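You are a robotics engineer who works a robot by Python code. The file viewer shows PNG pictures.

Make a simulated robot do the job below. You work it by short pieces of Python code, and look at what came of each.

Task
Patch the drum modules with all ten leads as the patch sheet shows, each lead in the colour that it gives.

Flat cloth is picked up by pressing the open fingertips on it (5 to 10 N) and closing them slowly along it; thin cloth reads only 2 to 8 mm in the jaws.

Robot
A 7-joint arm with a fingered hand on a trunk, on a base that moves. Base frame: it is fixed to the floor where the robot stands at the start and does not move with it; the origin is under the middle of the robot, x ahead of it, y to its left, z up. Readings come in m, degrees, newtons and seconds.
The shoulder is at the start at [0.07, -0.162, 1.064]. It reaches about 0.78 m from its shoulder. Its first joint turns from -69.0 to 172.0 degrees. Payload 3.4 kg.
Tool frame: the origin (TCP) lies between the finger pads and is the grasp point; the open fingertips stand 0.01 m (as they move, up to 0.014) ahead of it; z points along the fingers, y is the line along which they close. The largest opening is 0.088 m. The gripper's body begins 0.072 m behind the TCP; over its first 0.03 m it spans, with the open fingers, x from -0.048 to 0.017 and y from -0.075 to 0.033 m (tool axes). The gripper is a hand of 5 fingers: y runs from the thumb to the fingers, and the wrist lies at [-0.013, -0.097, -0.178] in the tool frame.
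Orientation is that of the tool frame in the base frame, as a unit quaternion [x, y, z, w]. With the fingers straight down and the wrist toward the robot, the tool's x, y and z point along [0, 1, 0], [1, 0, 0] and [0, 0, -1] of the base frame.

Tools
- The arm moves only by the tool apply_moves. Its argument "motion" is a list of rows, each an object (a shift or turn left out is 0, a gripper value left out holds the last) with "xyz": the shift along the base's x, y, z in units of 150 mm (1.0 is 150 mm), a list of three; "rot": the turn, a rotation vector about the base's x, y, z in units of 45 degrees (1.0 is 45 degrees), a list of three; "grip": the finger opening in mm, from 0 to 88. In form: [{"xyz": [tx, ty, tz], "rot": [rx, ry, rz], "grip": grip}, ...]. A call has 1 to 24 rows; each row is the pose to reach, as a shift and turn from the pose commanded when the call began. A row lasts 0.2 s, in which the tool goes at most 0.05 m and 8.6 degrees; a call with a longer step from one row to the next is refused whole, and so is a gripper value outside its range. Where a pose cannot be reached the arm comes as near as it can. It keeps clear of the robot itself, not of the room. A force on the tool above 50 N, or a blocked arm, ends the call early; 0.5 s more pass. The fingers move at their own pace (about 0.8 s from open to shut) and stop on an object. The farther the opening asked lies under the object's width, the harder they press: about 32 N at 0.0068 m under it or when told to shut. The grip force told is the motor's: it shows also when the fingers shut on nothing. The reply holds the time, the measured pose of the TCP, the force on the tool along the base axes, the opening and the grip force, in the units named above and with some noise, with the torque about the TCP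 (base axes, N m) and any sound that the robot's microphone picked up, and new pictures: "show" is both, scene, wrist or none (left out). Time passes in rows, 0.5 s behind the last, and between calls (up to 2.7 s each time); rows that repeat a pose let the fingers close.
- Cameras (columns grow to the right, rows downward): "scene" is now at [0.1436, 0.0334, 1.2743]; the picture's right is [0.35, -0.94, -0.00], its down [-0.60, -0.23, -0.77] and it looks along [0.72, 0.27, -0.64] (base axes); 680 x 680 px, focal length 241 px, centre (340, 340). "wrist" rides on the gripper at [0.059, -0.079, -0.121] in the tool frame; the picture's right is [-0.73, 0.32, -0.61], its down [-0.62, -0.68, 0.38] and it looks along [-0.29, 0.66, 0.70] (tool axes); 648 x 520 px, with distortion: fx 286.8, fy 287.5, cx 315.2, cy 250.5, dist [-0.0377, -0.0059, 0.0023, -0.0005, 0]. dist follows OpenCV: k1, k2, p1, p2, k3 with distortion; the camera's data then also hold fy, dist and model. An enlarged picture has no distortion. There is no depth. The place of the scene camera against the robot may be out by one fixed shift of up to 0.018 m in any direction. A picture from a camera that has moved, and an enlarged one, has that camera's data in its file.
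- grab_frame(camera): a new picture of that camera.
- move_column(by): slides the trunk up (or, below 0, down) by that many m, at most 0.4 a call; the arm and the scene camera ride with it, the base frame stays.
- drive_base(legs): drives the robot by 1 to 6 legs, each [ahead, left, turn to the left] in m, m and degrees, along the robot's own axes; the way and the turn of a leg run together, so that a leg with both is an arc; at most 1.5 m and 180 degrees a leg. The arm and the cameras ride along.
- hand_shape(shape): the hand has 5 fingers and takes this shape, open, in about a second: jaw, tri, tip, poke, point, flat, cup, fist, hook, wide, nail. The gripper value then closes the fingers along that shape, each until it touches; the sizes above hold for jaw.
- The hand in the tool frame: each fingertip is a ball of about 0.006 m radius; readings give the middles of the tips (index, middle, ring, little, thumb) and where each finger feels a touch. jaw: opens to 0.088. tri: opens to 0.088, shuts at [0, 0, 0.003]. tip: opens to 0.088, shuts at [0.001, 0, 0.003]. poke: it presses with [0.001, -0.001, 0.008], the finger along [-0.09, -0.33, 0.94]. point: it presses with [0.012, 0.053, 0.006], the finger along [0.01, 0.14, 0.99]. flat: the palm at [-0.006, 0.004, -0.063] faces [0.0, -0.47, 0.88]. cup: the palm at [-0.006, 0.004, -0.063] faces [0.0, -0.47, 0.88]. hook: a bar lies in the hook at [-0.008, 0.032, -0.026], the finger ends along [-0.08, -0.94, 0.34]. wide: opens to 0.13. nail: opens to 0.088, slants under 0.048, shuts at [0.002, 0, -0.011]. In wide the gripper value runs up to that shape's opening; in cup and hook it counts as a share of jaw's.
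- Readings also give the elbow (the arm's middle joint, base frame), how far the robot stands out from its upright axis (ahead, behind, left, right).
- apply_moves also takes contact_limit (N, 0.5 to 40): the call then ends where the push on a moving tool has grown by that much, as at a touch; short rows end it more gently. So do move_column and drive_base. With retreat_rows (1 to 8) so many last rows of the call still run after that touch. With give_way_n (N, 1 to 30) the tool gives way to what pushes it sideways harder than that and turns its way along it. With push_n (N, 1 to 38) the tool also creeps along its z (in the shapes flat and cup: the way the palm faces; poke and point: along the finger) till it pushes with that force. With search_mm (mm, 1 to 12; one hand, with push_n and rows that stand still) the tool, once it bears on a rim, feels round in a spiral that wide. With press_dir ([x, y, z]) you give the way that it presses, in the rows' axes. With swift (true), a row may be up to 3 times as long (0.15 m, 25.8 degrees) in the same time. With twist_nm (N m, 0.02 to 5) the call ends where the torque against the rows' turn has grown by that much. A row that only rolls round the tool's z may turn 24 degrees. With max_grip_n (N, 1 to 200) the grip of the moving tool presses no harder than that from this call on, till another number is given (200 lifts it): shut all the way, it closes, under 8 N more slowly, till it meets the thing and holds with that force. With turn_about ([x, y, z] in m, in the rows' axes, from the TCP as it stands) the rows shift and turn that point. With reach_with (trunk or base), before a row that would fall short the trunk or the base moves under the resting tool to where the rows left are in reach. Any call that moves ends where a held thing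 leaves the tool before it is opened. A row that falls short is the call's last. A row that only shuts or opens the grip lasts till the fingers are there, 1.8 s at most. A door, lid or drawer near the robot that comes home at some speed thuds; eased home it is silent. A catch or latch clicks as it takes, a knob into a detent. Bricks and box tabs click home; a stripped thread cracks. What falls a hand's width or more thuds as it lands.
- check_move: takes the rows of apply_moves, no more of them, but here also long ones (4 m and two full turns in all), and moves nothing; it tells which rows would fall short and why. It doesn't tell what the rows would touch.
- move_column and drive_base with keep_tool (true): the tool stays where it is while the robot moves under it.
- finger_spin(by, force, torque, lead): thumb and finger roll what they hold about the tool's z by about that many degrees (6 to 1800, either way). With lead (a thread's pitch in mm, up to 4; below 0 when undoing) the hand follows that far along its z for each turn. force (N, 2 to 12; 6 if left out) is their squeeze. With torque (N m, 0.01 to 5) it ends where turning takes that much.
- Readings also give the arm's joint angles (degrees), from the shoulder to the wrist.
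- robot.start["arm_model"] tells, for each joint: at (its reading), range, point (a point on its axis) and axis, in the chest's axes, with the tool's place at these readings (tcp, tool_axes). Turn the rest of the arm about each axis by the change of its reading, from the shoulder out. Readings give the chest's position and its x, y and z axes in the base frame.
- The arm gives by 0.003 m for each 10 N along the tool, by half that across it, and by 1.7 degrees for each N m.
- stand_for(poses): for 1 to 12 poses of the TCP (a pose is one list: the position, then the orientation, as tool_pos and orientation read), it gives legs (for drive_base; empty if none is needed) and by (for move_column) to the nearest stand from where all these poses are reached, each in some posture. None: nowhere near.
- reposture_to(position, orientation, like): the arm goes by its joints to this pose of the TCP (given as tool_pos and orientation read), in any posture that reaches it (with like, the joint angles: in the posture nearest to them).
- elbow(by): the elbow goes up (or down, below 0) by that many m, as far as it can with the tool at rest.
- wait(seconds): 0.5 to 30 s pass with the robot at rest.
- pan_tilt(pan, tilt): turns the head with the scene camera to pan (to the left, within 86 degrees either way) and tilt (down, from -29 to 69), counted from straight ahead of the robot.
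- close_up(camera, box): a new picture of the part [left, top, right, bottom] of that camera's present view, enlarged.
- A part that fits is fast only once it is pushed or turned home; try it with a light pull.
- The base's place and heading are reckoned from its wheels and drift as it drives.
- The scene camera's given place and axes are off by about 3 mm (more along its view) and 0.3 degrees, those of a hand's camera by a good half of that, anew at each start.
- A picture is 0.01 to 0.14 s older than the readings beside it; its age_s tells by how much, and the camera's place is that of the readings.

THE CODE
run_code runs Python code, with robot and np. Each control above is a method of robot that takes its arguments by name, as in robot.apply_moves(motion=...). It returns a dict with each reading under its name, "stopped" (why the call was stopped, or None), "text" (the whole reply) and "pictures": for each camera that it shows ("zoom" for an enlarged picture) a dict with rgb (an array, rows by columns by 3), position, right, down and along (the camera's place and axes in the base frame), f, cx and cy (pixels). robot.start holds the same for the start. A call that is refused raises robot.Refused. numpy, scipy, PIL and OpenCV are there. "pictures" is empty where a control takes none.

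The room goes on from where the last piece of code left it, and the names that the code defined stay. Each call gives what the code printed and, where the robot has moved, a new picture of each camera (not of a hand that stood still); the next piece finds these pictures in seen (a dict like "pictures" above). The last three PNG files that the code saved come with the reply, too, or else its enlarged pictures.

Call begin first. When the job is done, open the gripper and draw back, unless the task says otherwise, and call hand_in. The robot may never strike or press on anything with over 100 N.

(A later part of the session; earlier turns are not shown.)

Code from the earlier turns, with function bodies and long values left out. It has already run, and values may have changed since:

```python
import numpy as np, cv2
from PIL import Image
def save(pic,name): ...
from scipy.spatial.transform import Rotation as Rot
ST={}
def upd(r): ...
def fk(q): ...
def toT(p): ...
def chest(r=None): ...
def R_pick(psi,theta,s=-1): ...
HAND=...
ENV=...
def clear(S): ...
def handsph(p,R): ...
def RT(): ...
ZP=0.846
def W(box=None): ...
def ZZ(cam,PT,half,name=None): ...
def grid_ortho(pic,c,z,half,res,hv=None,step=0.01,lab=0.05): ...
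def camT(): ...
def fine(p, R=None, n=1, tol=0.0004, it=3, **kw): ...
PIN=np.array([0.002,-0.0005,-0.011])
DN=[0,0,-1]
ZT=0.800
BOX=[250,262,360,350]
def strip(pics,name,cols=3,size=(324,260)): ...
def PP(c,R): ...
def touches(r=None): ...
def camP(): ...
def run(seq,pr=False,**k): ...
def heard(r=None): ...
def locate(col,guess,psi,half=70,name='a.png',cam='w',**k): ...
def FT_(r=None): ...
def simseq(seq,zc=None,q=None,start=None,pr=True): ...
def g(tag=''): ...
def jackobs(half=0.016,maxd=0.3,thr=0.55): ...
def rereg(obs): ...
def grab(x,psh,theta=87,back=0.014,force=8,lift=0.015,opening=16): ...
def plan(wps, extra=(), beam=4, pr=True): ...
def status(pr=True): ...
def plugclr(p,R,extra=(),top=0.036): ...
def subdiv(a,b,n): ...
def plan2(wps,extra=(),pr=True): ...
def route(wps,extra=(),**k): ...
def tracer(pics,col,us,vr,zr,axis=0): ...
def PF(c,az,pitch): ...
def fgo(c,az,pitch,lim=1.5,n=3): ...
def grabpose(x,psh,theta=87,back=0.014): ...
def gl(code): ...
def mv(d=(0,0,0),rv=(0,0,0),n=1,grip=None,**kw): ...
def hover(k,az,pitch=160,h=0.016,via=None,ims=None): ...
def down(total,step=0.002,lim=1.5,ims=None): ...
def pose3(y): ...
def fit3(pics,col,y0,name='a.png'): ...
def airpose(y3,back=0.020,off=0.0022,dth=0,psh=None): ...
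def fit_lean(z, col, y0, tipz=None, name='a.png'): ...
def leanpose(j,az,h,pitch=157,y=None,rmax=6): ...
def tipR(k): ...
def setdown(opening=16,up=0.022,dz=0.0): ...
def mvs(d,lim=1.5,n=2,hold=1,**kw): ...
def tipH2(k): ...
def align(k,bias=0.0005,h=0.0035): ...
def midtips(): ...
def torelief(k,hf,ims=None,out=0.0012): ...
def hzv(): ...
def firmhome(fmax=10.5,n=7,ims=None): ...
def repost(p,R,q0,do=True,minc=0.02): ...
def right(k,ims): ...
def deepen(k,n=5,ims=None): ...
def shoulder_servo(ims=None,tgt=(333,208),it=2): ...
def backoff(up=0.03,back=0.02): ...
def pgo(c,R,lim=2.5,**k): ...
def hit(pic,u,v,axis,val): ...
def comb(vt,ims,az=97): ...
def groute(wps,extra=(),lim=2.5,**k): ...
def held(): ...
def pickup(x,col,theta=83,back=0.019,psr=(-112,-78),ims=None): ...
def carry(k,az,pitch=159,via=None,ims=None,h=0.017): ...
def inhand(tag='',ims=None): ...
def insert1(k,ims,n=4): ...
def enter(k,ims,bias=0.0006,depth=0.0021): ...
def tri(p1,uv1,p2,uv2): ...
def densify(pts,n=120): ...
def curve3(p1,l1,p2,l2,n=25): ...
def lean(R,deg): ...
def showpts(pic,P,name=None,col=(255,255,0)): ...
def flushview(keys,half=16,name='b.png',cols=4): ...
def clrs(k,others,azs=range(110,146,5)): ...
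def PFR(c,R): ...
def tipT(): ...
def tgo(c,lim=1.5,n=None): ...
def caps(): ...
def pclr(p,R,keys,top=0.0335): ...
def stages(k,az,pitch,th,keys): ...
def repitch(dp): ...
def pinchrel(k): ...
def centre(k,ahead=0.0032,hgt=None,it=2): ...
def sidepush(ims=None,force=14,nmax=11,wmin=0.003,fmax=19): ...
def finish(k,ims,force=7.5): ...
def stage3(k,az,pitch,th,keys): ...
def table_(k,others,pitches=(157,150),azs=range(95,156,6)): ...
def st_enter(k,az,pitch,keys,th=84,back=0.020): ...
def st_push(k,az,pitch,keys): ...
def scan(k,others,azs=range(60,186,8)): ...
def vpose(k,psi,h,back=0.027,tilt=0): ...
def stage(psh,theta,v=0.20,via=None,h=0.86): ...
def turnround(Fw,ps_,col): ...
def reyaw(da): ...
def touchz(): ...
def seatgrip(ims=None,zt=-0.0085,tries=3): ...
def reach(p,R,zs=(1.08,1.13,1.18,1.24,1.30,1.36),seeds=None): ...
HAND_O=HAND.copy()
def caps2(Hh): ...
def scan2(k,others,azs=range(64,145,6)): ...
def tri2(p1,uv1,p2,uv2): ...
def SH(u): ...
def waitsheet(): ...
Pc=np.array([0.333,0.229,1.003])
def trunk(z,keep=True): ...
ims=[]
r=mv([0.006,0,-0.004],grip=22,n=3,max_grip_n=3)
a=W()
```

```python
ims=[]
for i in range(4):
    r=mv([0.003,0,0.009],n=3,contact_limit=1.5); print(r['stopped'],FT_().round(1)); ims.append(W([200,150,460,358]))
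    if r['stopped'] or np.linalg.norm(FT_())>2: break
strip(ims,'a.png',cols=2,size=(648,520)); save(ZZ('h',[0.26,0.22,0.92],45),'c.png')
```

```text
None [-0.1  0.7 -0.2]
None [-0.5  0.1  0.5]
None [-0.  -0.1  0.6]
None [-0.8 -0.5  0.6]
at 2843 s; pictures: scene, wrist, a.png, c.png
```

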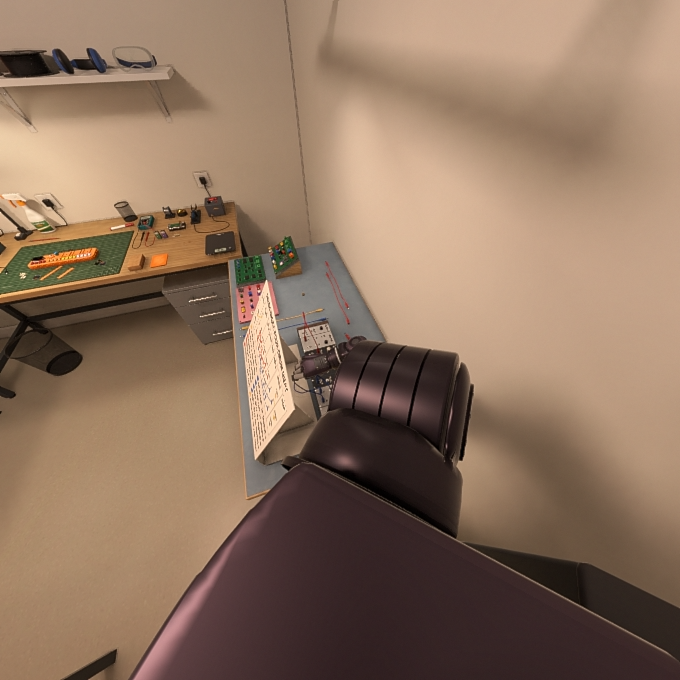

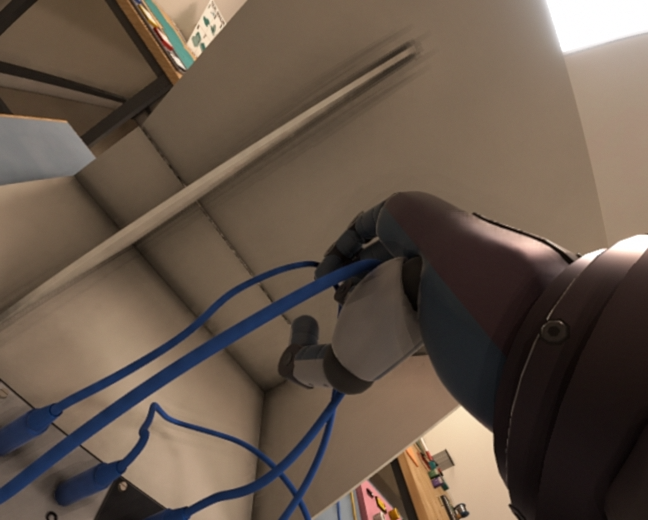

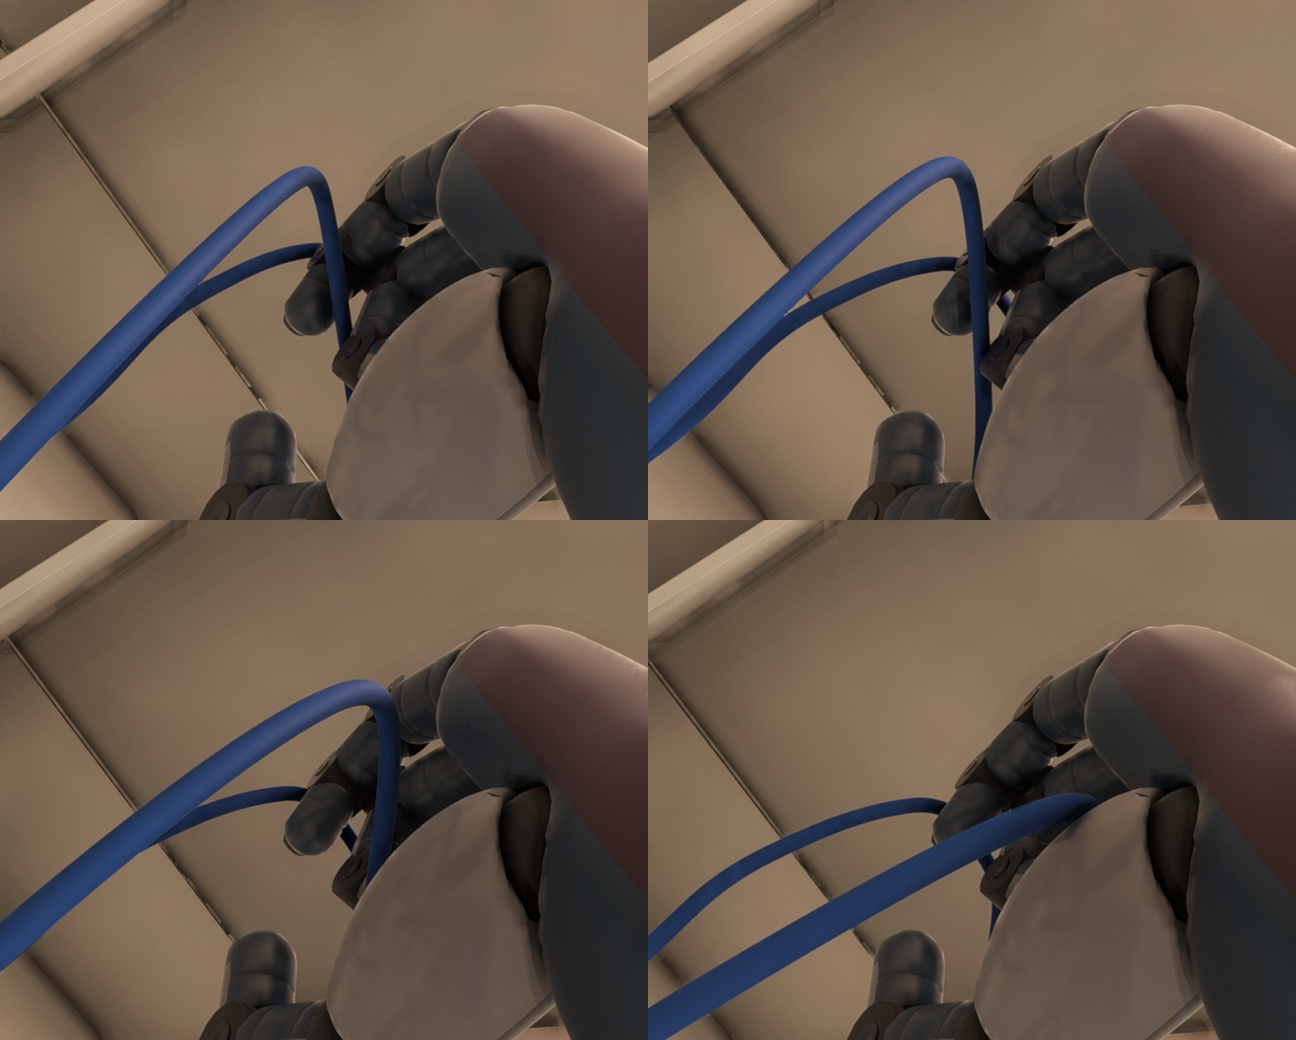

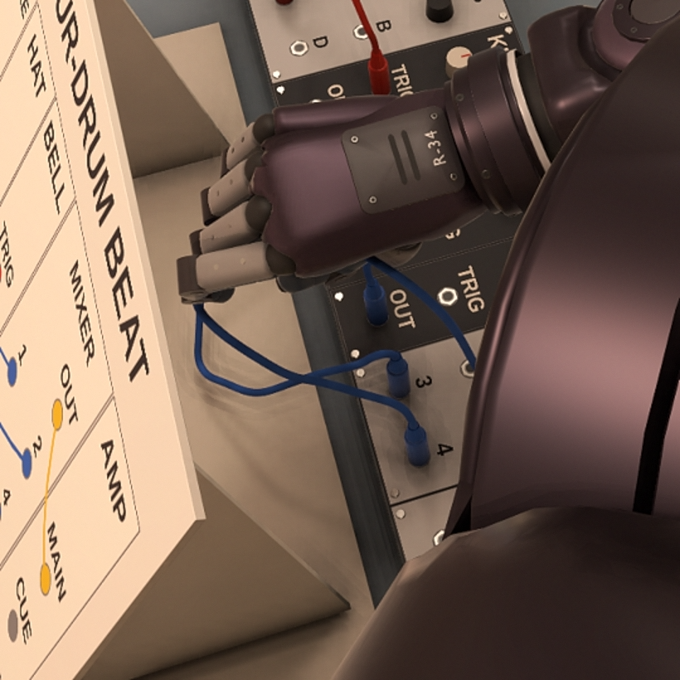

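```python
ims=[]; SH(0.15); print(camP())
for c_,l,gp in (([0.262,0.23,0.982],28,None),([0.30,0.23,0.995],18,36),([0.333,0.23,1.005],8,46)):
    ok=pgo(c_,lean(R_pick(-80,103,1),l),lim=1.5); print(ok,FT_().round(1))
    if not ok: break
    if gp: mv(grip=gp,n=2,max_grip_n=3); print(FT_().round(1))
    ims.append(W())
SH(0.212); status(); strip(ims,'a.png',cols=3,size=(432,347)); save(ZZ('h',[0.29,0.24,0.94],50),'c.png')
```

```text
[0.2323 0.2292 0.9725]
True [ 0.4  0.3 -0.1]
True [-0.1  0.2 -0.8]
[ 0.3  0.4 -0.5]
True [-0.1 -0.4  0.6]
[-0.7  0.5 -0.6]
TCP [0.33  0.233 0.996] zc 1.43 J [-26.  24.  45.  95.  80. -79. -98.] arm {} hand {}
at 2854 s; pictures: scene, wrist, a.png, c.png
```

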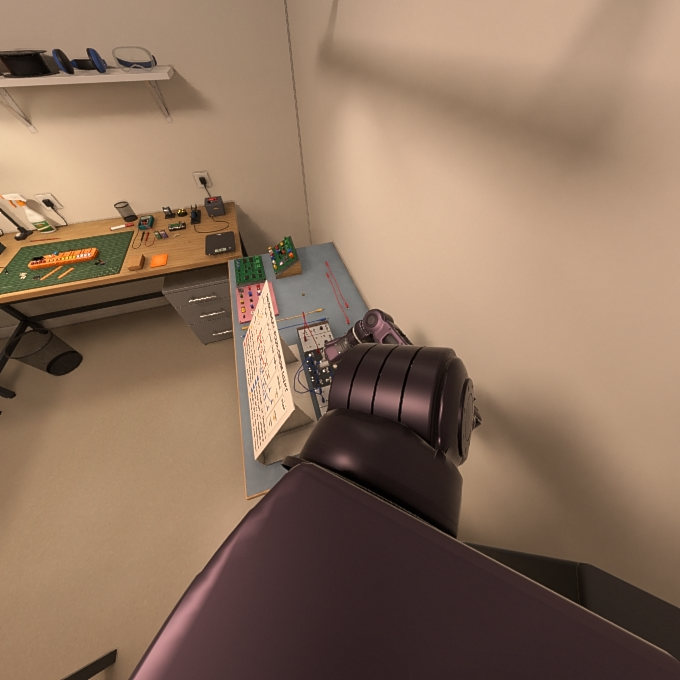

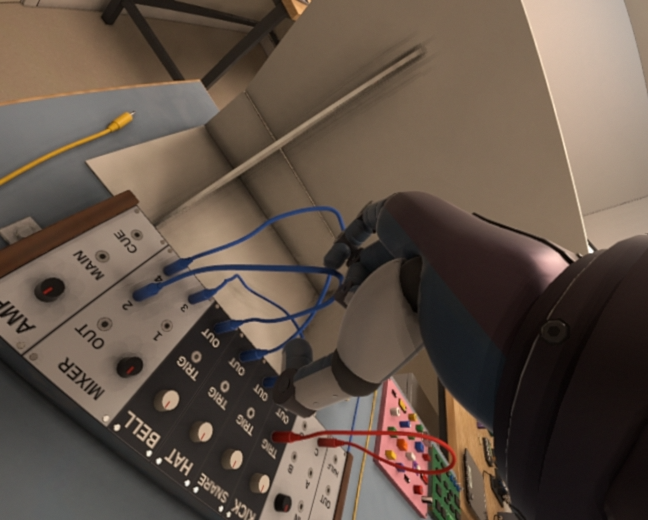

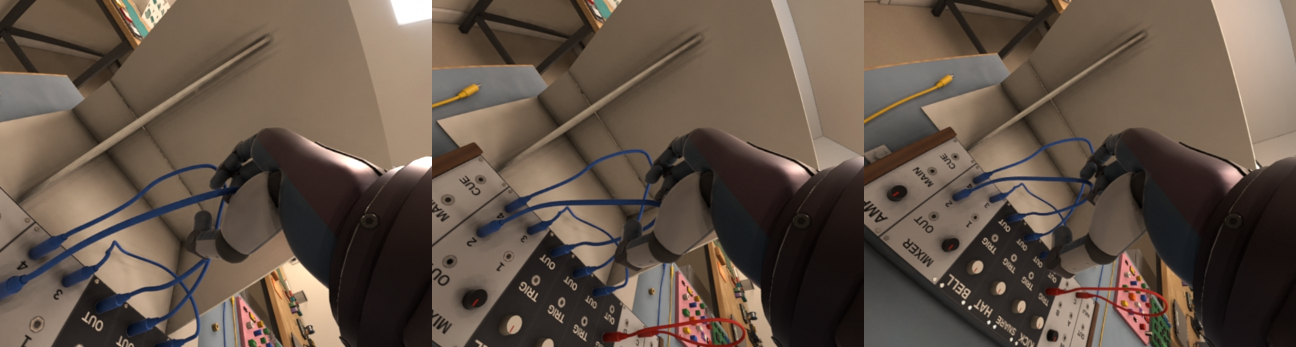

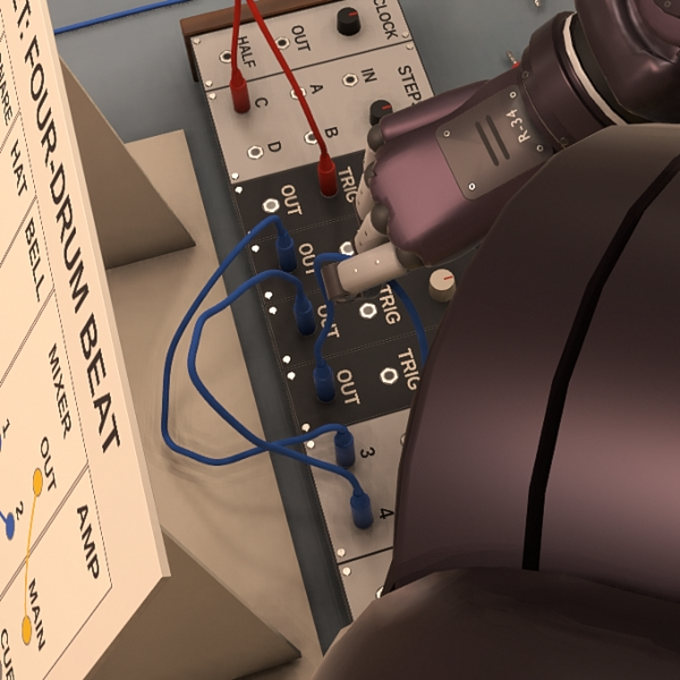

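```python
ims=[]; r=mv([-0.01,0,0.002],n=3,contact_limit=1.5); ims.append(W())
for i in range(2):
    r=mv([0.002,-0.003,0.018],n=4,contact_limit=1.5); print(r['stopped'],FT_().round(1)); ims.append(W())
    if r['stopped']: break
status(); strip(ims,'a.png',cols=3,size=(432,347)); flushview(['4','2','3','BO','HO','SO'],half=14,cols=3)
```

```text
None [-0.1  0.1 -0.1]
[elbow] None [-0.  -0.1  0.1]
TCP [0.324 0.227 1.033] zc 1.43 J [-32.  27.  45. 103.  84. -77. -91.] arm {'wall': 0.041} hand {}
at 2858 s; pictures: scene, wrist, a.png, b.png
```

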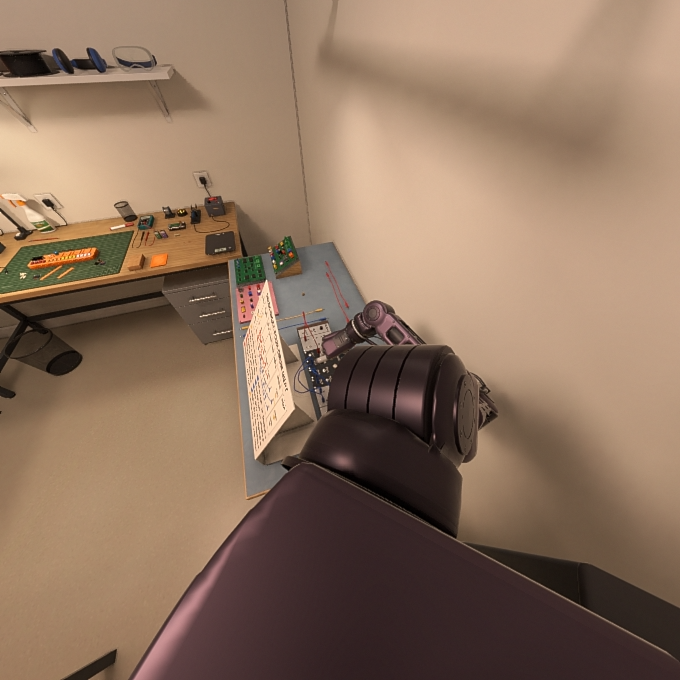

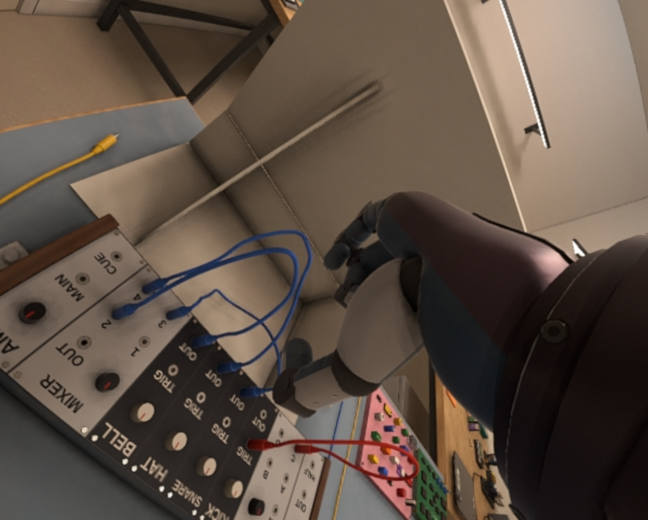

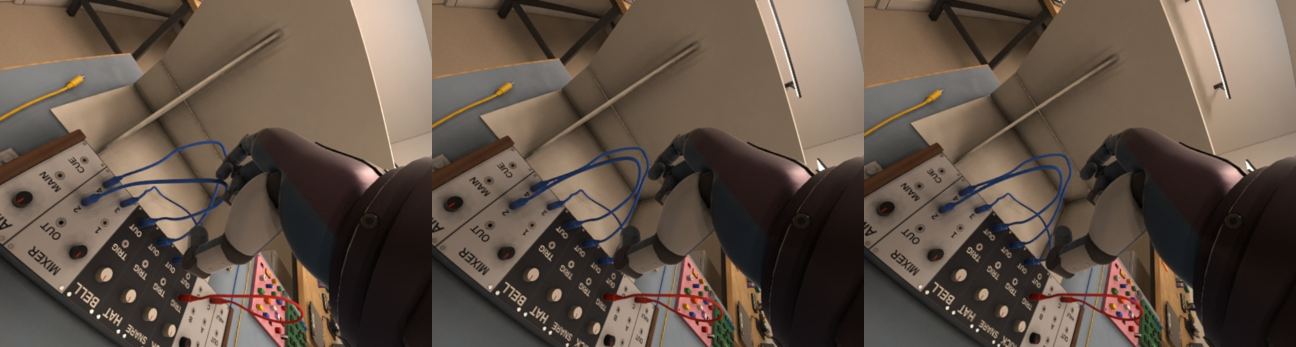

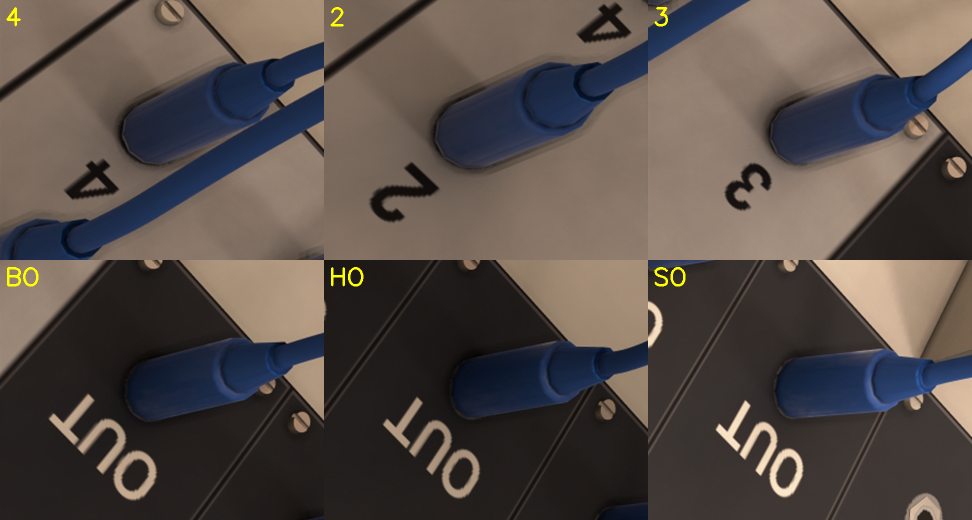

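```python
mv(grip=16,max_grip_n=5)
route([PP([0.36,0.20,1.03],R_pick(-110,100,1)),PP([0.46,0.22,0.97],R_pick(-160,92,1))])
c=ZZ('h',[0.38,0.66,0.8],60); save(c,'c.png'); Image.fromarray(grid_ortho(c,[0.36,0.68],ZT+0.004,0.26,0.0006,hv=0.25)).save('b.png')
C,cc=chest(); print(toT(cc+C@fk(np.array(ST['r']['joint angles']))[2][1]))
```

```text
plan2 ['.', '.'] margin 0.04 t 0.8
TCP [0.464 0.221 0.958] zc 1.43 J [-28.   5.  62. 101.  46. -58. -36.] arm {} hand {}
[ 0.3111 -0.0741  1.4337]
at 2875 s; pictures: scene, wrist, c.png, b.png
```

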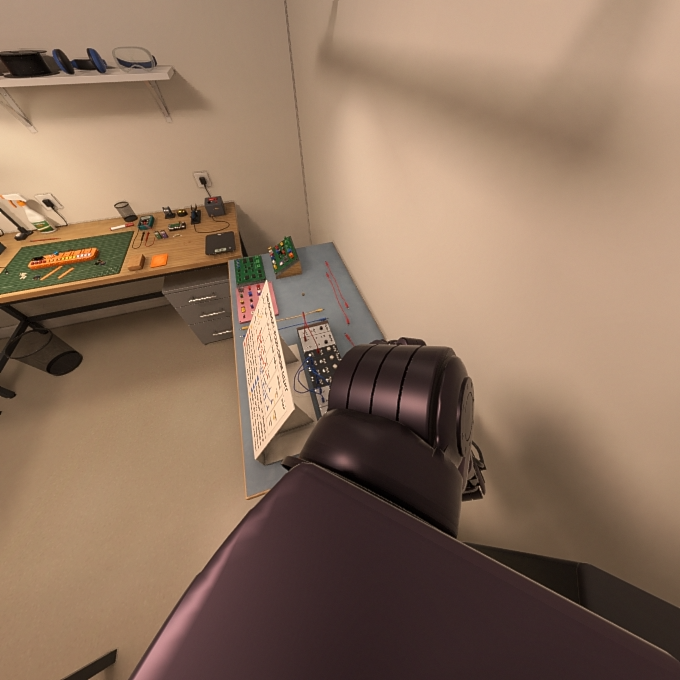

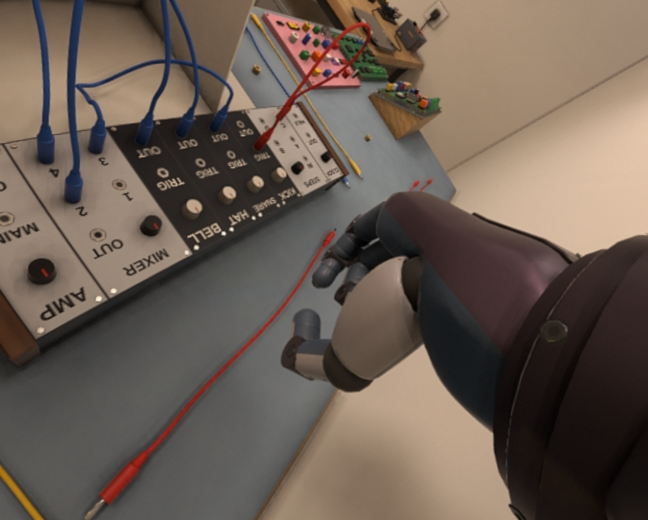

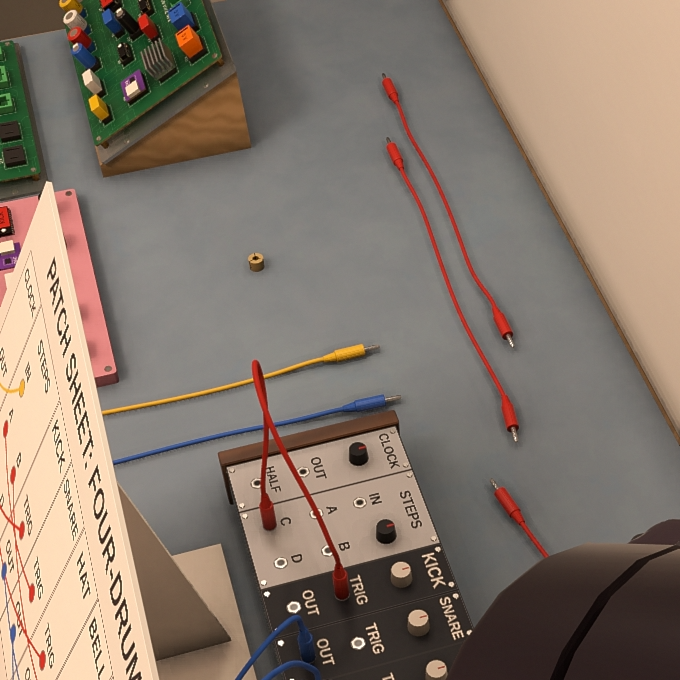

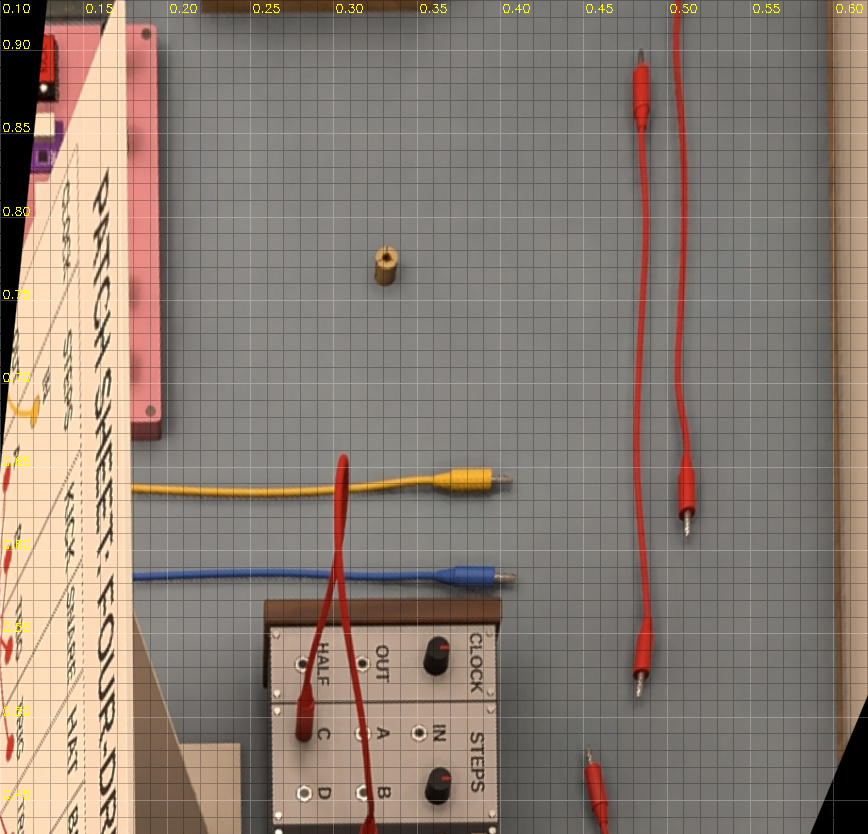

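```python
SE=[[-5,40,40,40,40,-50,-20],[0,50,0,30,90,-60,-60],[10,30,80,40,-20,-60,30],[-10,60,20,40,60,-70,-40]]
zs=(0.98,1.03,1.08,1.13)
for name,xx,pshs in (('B4',np.array([0.395,0.583,0]),(165,180,195)),('Y2',np.array([0.394,0.642,0]),(180,)),('R3',np.array([0.485,0.522,-93]),(100,115,130)),('R4',np.array([0.511,0.622,-90]),(90,110))):
    for psh in pshs:
        for tht,roll in ((90,0),(70,0),(50,0),(90,15)):
            pp,Rp=grabpose(xx,psh,tht)
            if roll:
                c_=pp+Rp.apply(PIN); Rp=Rot.from_rotvec([roll,0,0],degrees=True)*Rp; pp=c_-Rp.apply(PIN)
            o=reach(pp,Rp,zs=zs,seeds=SE); cl=clear(handsph(pp,Rp))
            if o: print(name,psh,tht,roll,o,'case',cl['case'],'table',cl['table'])
```

```text
B4 165 90 0 [(0.98, 0.026, 32, -67), (1.03, 0.056, 28, -60), (1.08, 0.046, 13, -48)] case 0.0 table -0.001
B4 165 70 0 [(0.98, 0.019, 37, -58), (1.03, 0.047, 33, -52), (1.08, 0.065, 21, -45)] case -0.003 table -0.001
B4 165 50 0 [(0.98, 0.019, 36, -48), (1.03, 0.038, 28, -45)] case -0.007 table -0.007
B4 165 90 15 [(0.98, 0.063, 58, -28), (1.03, 0.031, 55, -51), (1.08, 0.048, 49, -45), (1.13, 0.062, 39, -37)] case -0.01 table -0.003
B4 180 90 0 [(0.98, 0.033, 27, -63), (1.03, 0.059, 23, -56)] case -0.001 table -0.001
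B4 180 90 15 [(0.98, 0.063, 56, -21), (1.03, 0.043, 53, -43), (1.08, 0.053, 47, -37), (1.13, 0.063, 35, -29)] case -0.011 table -0.003
B4 195 90 15 [(0.98, 0.068, 50, -20), (1.03, 0.046, 47, -40), (1.08, 0.059, 39, -35), (1.13, 0.066, 22, -29)] case -0.011 table -0.003
R3 100 70 0 [(0.98, 0.079, 55, -69), (1.03, 0.079, 52, -55), (1.08, 0.068, 47, -74), (1.13, 0.075, 37, -67)] case 0.033 table -0.001
R3 100 50 0 [(0.98, 0.038, 74, -72), (1.03, 0.029, 70, -72), (1.08, 0.015, 65, -66), (1.13, 0.022, 56, -58)] case 0.026 table -0.007
R3 100 90 15 [(0.98, 0.08, 48, -70), (1.03, 0.072, 45, -58), (1.08, 0.068, 39, -77), (1.13, 0.061, 24, -66)] case 0.031 table -0.001
R3 115 90 0 [(0.98, 0.066, 31, -66), (1.03, 0.062, 28, -79)] case 0.042 table -0.001
R3 115 70 0 [(0.98, 0.055, 61, -66), (1.03, 0.071, 59, -52), (1.08, 0.072, 54, -63), (1.13, 0.083, 46, -59)] case 0.046 table -0.001
R3 115 50 0 [(0.98, 0.016, 76, -58), (1.03, 0.027, 72, -56), (1.08, 0.053, 67, -53), (1.13, 0.05, 59, -47)] case 0.046 table -0.007
R3 115 90 15 [(0.98, 0.074, 59, -68), (1.03, 0.074, 56, -53), (1.08, 0.066, 51, -71), (1.13, 0.072, 42, -64)] case 0.034 table -0.001
R3 130 90 0 [(0.98, 0.084, 45, -64), (1.03, 0.077, 43, -50), (1.08, 0.08, 37, -69), (1.13, 0.066, 22, -58)] case 0.049 table -0.001
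R3 130 70 0 [(0.98, 0.036, 63, -59), (1.03, 0.044, 61, -67), (1.08, 0.054, 56, -62), (1.13, 0.073, 48, -47)] case 0.06 table -0.001
R3 130 50 0 [(0.98, 0.003, 72, -43), (1.03, 0.009, 69, -36), (1.08, 0.027, 63, -48), (1.13, 0.048, 55, -30)] case 0.062 table -0.007
R3 130 90 15 [(0.98, 0.048, 66, -65), (1.03, 0.067, 63, -51), (1.08, 0.067, 58, -61), (1.13, 0.072, 50, -57)] case 0.041 table -0.002
at 2875 s; pictures: none, as the robot has not moved
```

```python
Rf=R_pick(-158,90,1); Rf=Rot.from_rotvec([6,0,0],degrees=True)*Rf
for c_ in ([0.366,0.583,0.814],[0.43,0.583,0.814],[0.44,0.60,0.807],[0.366,0.583,0.86]):
    w=PFR(c_,Rf); print(c_,reach(*w,zs=(1.03,1.08,1.13,1.18),seeds=SE),clear(handsph(*w)))
w=PFR([0.366,0.583,0.814],Rf)
s=plan2([PFR([0.46,0.40,0.93],Rf),PFR([0.44,0.56,0.87],Rf)],[PFR([0.366,0.583,0.85],Rf),w,PFR([0.43,0.583,0.814],Rf),PFR([0.44,0.60,0.807],Rf)])
```

```text
[0.366, 0.583, 0.814] [(1.03, 0.065, 57, -29), (1.08, 0.067, 53, -43), (1.13, 0.088, 45, -41), (1.18, 0.081, 32, -38)] {'wall': 0.124, 'table': 0.012, 'case': -0.005, 'sheet': 0.141, 'lamp': 0.669}
[0.43, 0.583, 0.814] [(1.03, 0.061, 45, -56), (1.08, 0.068, 40, -54), (1.13, 0.073, 28, -53)] {'wall': 0.06, 'table': 0.012, 'case': 0.043, 'sheet': 0.205, 'lamp': 0.669}
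[0.44, 0.6, 0.807] [(1.03, 0.063, 26, -53)] {'wall': 0.05, 'table': 0.005, 'case': 0.057, 'sheet': 0.215, 'lamp': 0.676}
[0.366, 0.583, 0.86] [(1.03, 0.056, 58, -53), (1.08, 0.069, 57, -55), (1.13, 0.088, 52, -54), (1.18, 0.09, 45, -41)] {'wall': 0.124, 'table': 0.058, 'case': 0.012, 'sheet': 0.141, 'lamp': 0.623}
at 2875 s; pictures: none, as the robot has not moved
```

```python
HAND_P=HAND_O.copy()
HAND_P[0,:3]=[0.012,0.054,0.0]; HAND_P[1,:3]=[0.011,0.051,-0.018]; HAND_P[2,:3]=[0.009,0.044,-0.036]
HAND_P[4,:3]=[0.015,0.026,-0.023]; HAND_P[5,:3]=[0.014,0.006,-0.022]; HAND_P[6,:3]=[0.011,-0.008,-0.035]; HAND_P[7,:3]=[0.008,-0.018,-0.052]
def use(sh):
    HAND[:]=HAND_P if sh=='point' else HAND_O
KN=[(0.356,v) for v in (0.153,0.226,0.265,0.305,0.346,0.387,0.425,0.499)]
def knobclr(p,R):
    S=handsph(p,R); return min(float((np.sqrt(((S[:,:2]-k)**2).sum(1)+(S[:,2]-np.clip(S[:,2],ZP,ZP+0.017))**2)-S[:,3]-0.008).min()) for k in KN)
use('point')
for psh in (-165,-155,-145):
    for roll in (0,5):
        Rf=Rot.from_rotvec([roll,0,0],degrees=True)*R_pick(psh,90,1); w=PFR([0.366,0.583,0.814],Rf)
        print(psh,roll,clear(handsph(*w))['case'],round(knobclr(*w),3),reach(*w,zs=(1.08,),seeds=SE),reach(*PFR([0.43,0.583,0.814],Rf),zs=(1.08,),seeds=SE),clear(handsph(*PFR([0.43,0.583,0.814],Rf)))['wall'])
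use('nail')
```

```text
-165 0 -0.007 0.015 [(1.08, 0.081, 52, -52)] [(1.08, 0.081, 40, -58)] 0.077
-165 5 -0.009 0.013 [(1.08, 0.065, 58, -55)] [(1.08, 0.071, 48, -54)] 0.077
-155 0 -0.007 0.027 [(1.08, 0.086, 39, -56)] [] 0.053
-155 5 -0.009 0.026 [(1.08, 0.076, 48, -47)] [(1.08, 0.066, 32, -60)] 0.053
-145 0 -0.007 0.04 [] [] 0.033
-145 5 -0.007 0.038 [(1.08, 0.083, 30, -56)] [] 0.033
at 2875 s; pictures: none, as the robot has not moved
```

```python
ENV['case']=([0.26,0.118,0.8],[0.397,0.537,0.846])
def rolled(pp,Rp,ax,deg):
    c_=pp+Rp.apply(PIN); R2=Rot.from_rotvec(np.array(ax,float)*deg,degrees=True)*Rp; return c_-R2.apply(PIN),R2
xx=np.array([0.395,0.583,0.0])
for psh in (172,178):
  for roll in (4,7):
    pp,Rp=rolled(*grabpose(xx,psh,90,back=0.012),[1,0,0],roll); print(psh,roll,reach(pp-[0,0,0.004],Rp,zs=(1.03,1.08),seeds=SE),clear(handsph(pp,Rp))['case'],round(knobclr(pp,Rp),3))
pp,Rp=rolled(*grabpose(xx,174,90,back=0.012),[1,0,0],6)
s=plan2([PP([0.47,0.40,0.92],Rp),PP([0.46,0.555,0.89],Rp)],[(pp+[0,0,0.06],Rp),(pp-[0,0,0.004],Rp)]); print(s is not None)
```

```text
172 4 [(1.03, 0.041, 38, -56), (1.08, 0.063, 29, -47)] 0.004 0.015
172 7 [(1.03, 0.036, 44, -53), (1.08, 0.065, 36, -46)] 0.002 0.011
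178 4 [(1.03, 0.043, 36, -54), (1.08, 0.063, 27, -46)] 0.004 0.019
178 7 [(1.03, 0.038, 42, -51), (1.08, 0.066, 34, -44)] 0.002 0.015
plan2 ['.', '.', '.', ('z', 1.29), '.', ('z', 1.15), '.', ('z', 1.08), '.'] margin 0.043 t 22.6
True
at 2875 s; pictures: none, as the robot has not moved
```

```python
run(s); a=W(); save(a,'a.png'); Image.fromarray(grid_ortho(a,[0.33,0.60],ZT+0.004,0.16,0.0004,hv=0.09)).save('b.png'); x,q=locate('b',(0.395,0.583),0,half=45,name='c.png')
```

```text
TCP [0.464 0.555 0.878] zc 1.08 J [ 22.  66.  24.  53.  36. -66.   8.] arm {} hand {}
plug [ 0.3983  0.5859 -1.188 ] fit 0.94 193
at 2901 s; pictures: scene, wrist, a.png, b.png, c.png
```

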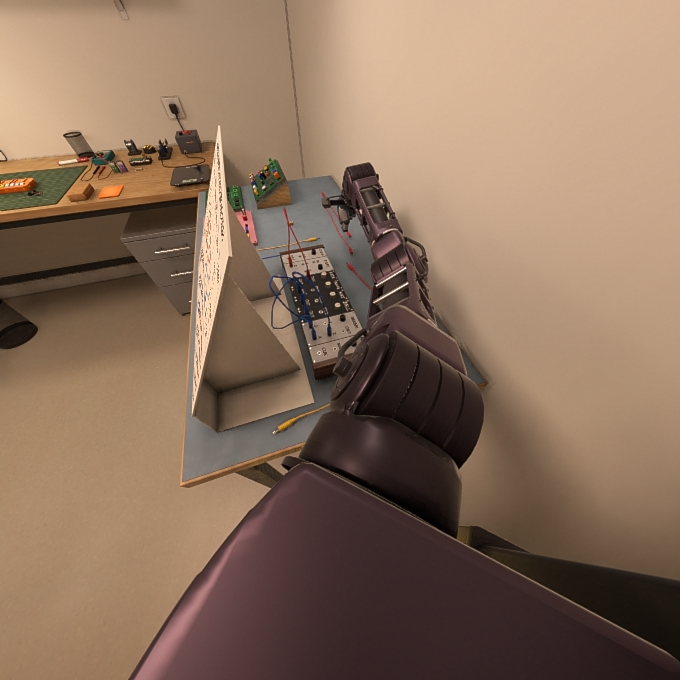

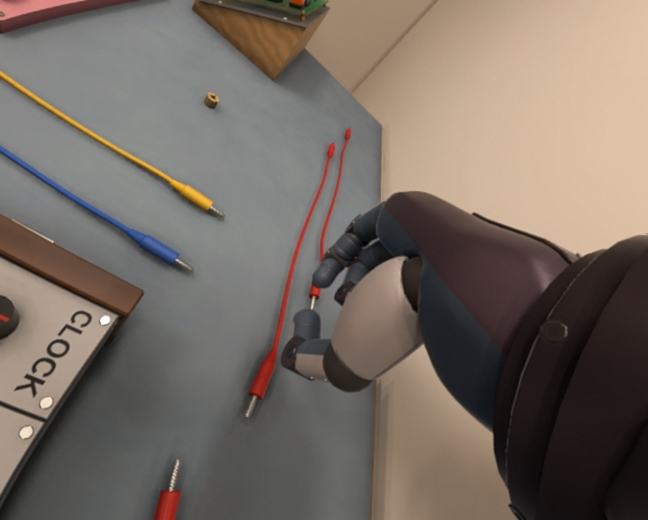

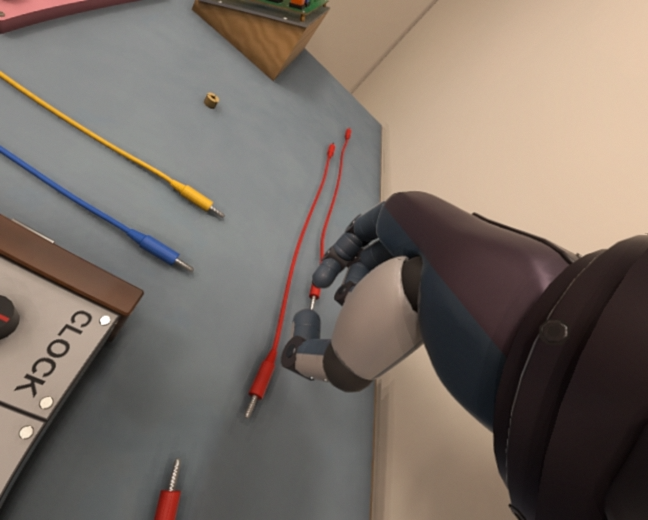

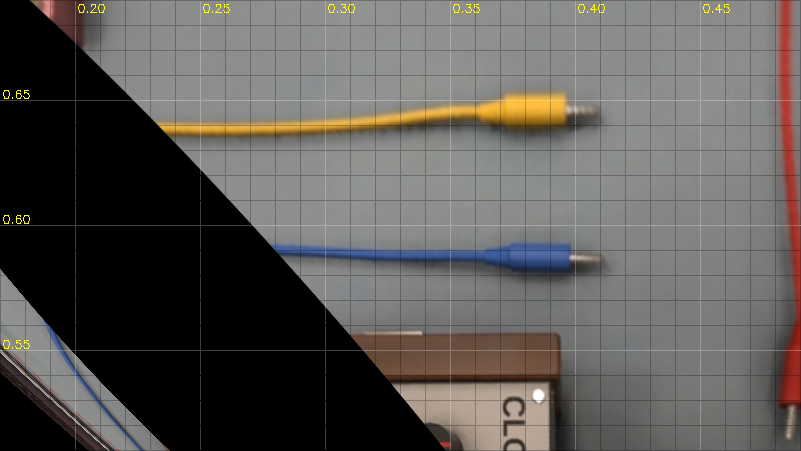

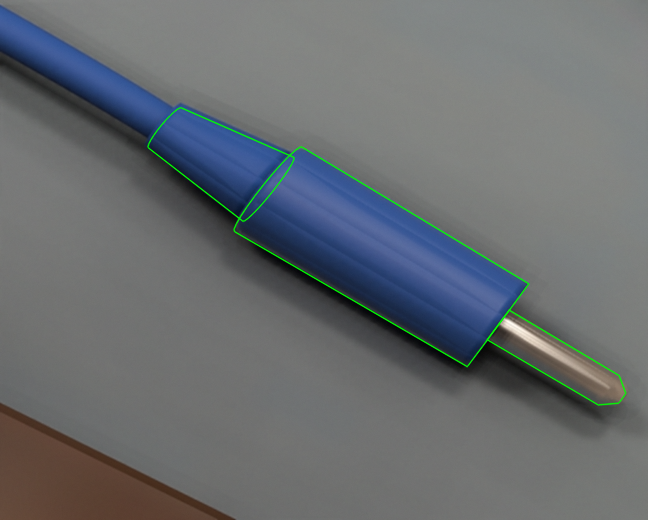

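```python
def grabp(pp,Rp,force=7,lift=0.015,opening=16,hover=0.045,press=4):
    if abs(ST['r']['grip_width']*1000-opening)>3: mv(grip=opening,max_grip_n=5)
    run([(pp+[0,0,hover],Rp)],minclr=0.002); assert simseq([(pp-[0,0,0.004],Rp)],pr=False)
    fine(pp+[0,0,0.011],Rp,contact_limit=3,it=2); d=pp-camT()[0]
    r=mv([d[0],d[1],d[2]-0.004],n=8,contact_limit=2)
    r=mv(n=4,push_n=press,press_dir=DN); c=camP(); e=c-(pp+Rp.apply(PIN)); print('down: err mm',(e*1000).round(1),'F',r['force'],touches()); ims=[W(BOX)]
    if e[2]>0.003 or np.hypot(*e[:2])>0.004:
        mv([0,0,0.012],n=3); strip(ims,'pick.png',cols=1); raise RuntimeError('not down on the table')
    r=mv(grip=0,n=6,max_grip_n=5,push_n=4,press_dir=DN)
    if force>5: r=mv(grip=0,n=5,max_grip_n=force,push_n=3,press_dir=DN)
    r=mv([0,0,lift],n=2); g('lift'); ims.append(W([230,250,410,394])); strip(ims,'pick.png',cols=2)
    if r['stopped'] or r['grip_width']<0.001: raise RuntimeError('lost')
pp,Rp=rolled(*grabpose(x,175,90,back=0.011),[1,0,0],6); print(clear(handsph(pp,Rp)),knobclr(pp,Rp))
grabp(pp,Rp); ST['col']='b'; ST['y']=np.array([90,0,0.011,0.0027,-0.001]); save(W(),'b.png')
```

```text
{'wall': 0.175, 'table': -0.001, 'case': 0.006, 'sheet': 0.089, 'lamp': 0.683} 0.018555058810325223
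TCP [0.387 0.585 0.842] zc 1.08 J [ 41.  58.   8.  43.  27. -60.  11.] arm {} hand {'case': 0.013}
down: err mm [0.2 0.  1.5] F [-0.2, 1.9, 4.0] touch: [-, -, -, -, [-0.0007, -0.0155, -0.0058]]
lift w 5.1 N 7.2 Fz 0.2 tips [  2.7   6.3 -11.1] [  2.2  -9.9 -12.9] t [ 3.   2.7 -8.5] [  2.6  -6.4 -10.3]
at 2915 s; pictures: scene, wrist, pick.png, b.png
```

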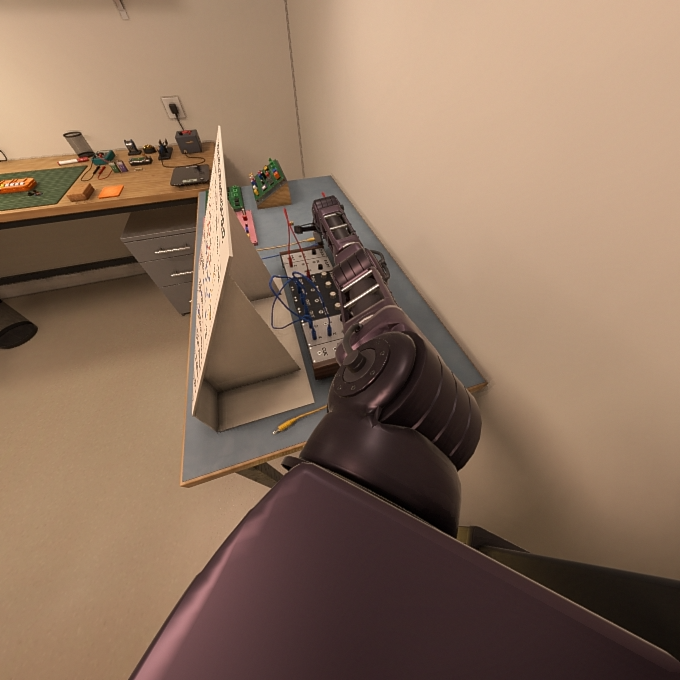

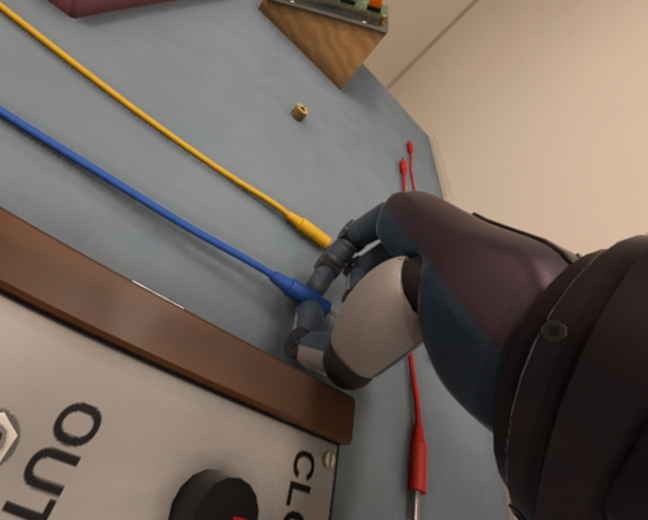

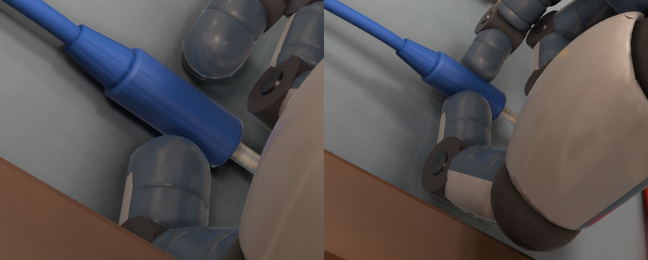

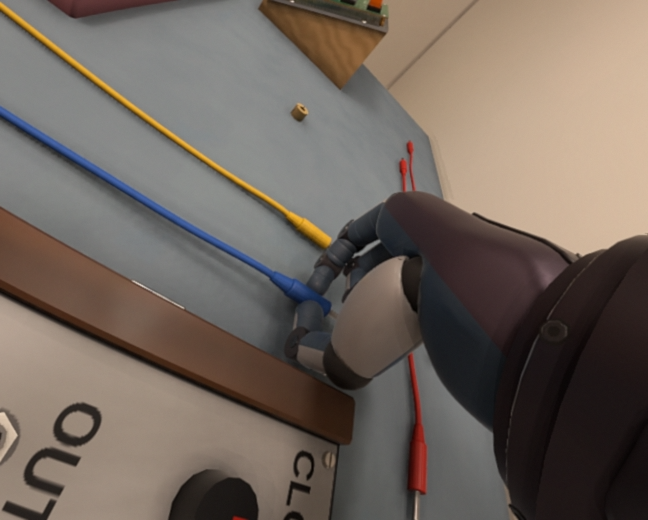

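```python
Rq=lambda ps,th_,ro: Rot.from_rotvec([ro,0,0],degrees=True)*R_pick(ps,th_,1)
route([PP([0.42,0.585,0.84],Rq(175,92,7)),PP([0.50,0.582,0.87],Rq(172,100,12)),PP([0.525,0.575,0.95],Rq(170,115,15))],step=0.025); held()
a=W(); save(a,'a.png'); save(ZZ('h',[0.33,0.6,0.85],60),'c.png')
```

```text
plan2 ['.', '.', '.'] margin 0.06 t 3.2
TCP [0.53  0.578 0.941] zc 1.08 J [ 32.  72.   7.  50.  16. -63.  14.] arm {} hand {}
at 2926 s; pictures: scene, wrist, a.png, c.png
```

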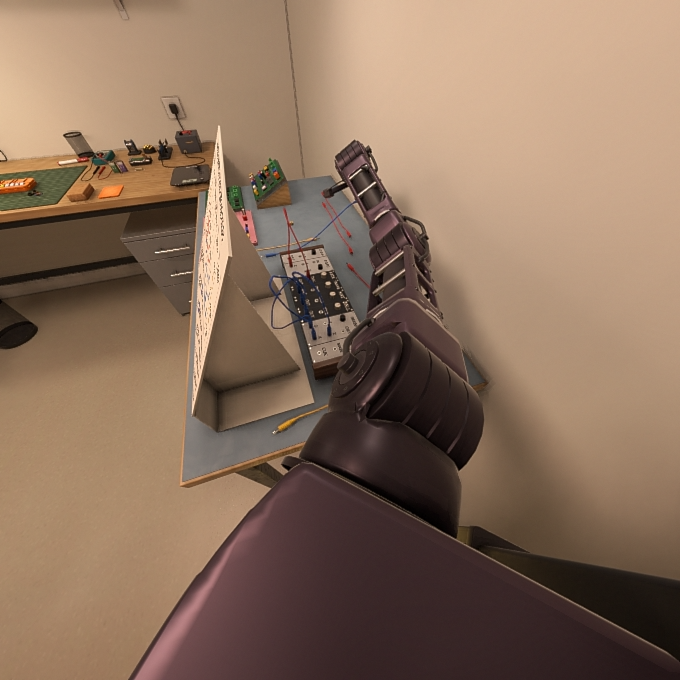

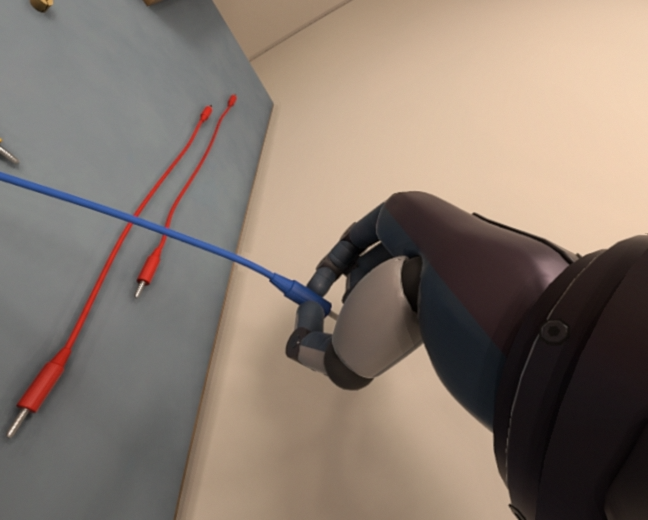

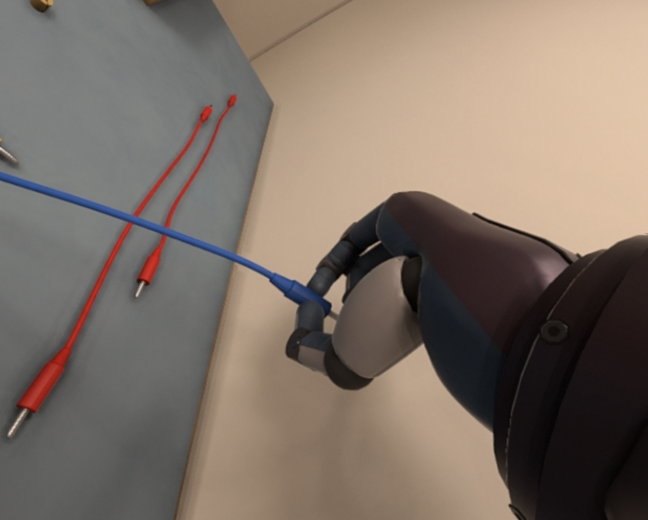

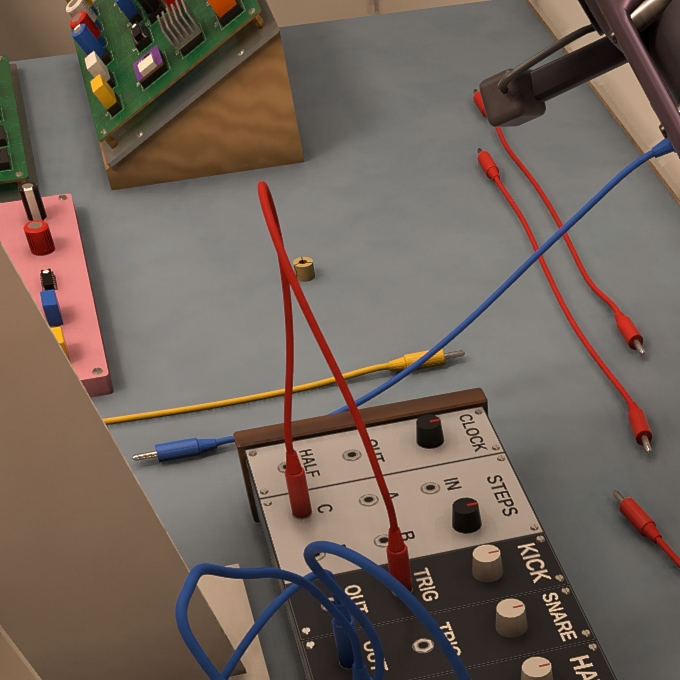

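```python
r=upd(robot.move_column(by=0.09,contact_limit=3)); print(r['stopped'],r['grip_width']); c1=ZZ('h',[0.38,0.6,0.9],65)
r=upd(robot.move_column(by=0.045,contact_limit=3)); print(r['stopped'],r['grip_width']); c2=ZZ('h',[0.42,0.6,0.92],65); status()
strip([c1,c2],'c.png',cols=2,size=(640,640))
```

```text
None 0.0041
None 0.0038
TCP [0.53  0.577 1.076] zc 1.21 J [ 33.  72.   7.  50.  15. -63.  14.] arm {} hand {}
at 2936 s; pictures: scene, wrist, c.png
```

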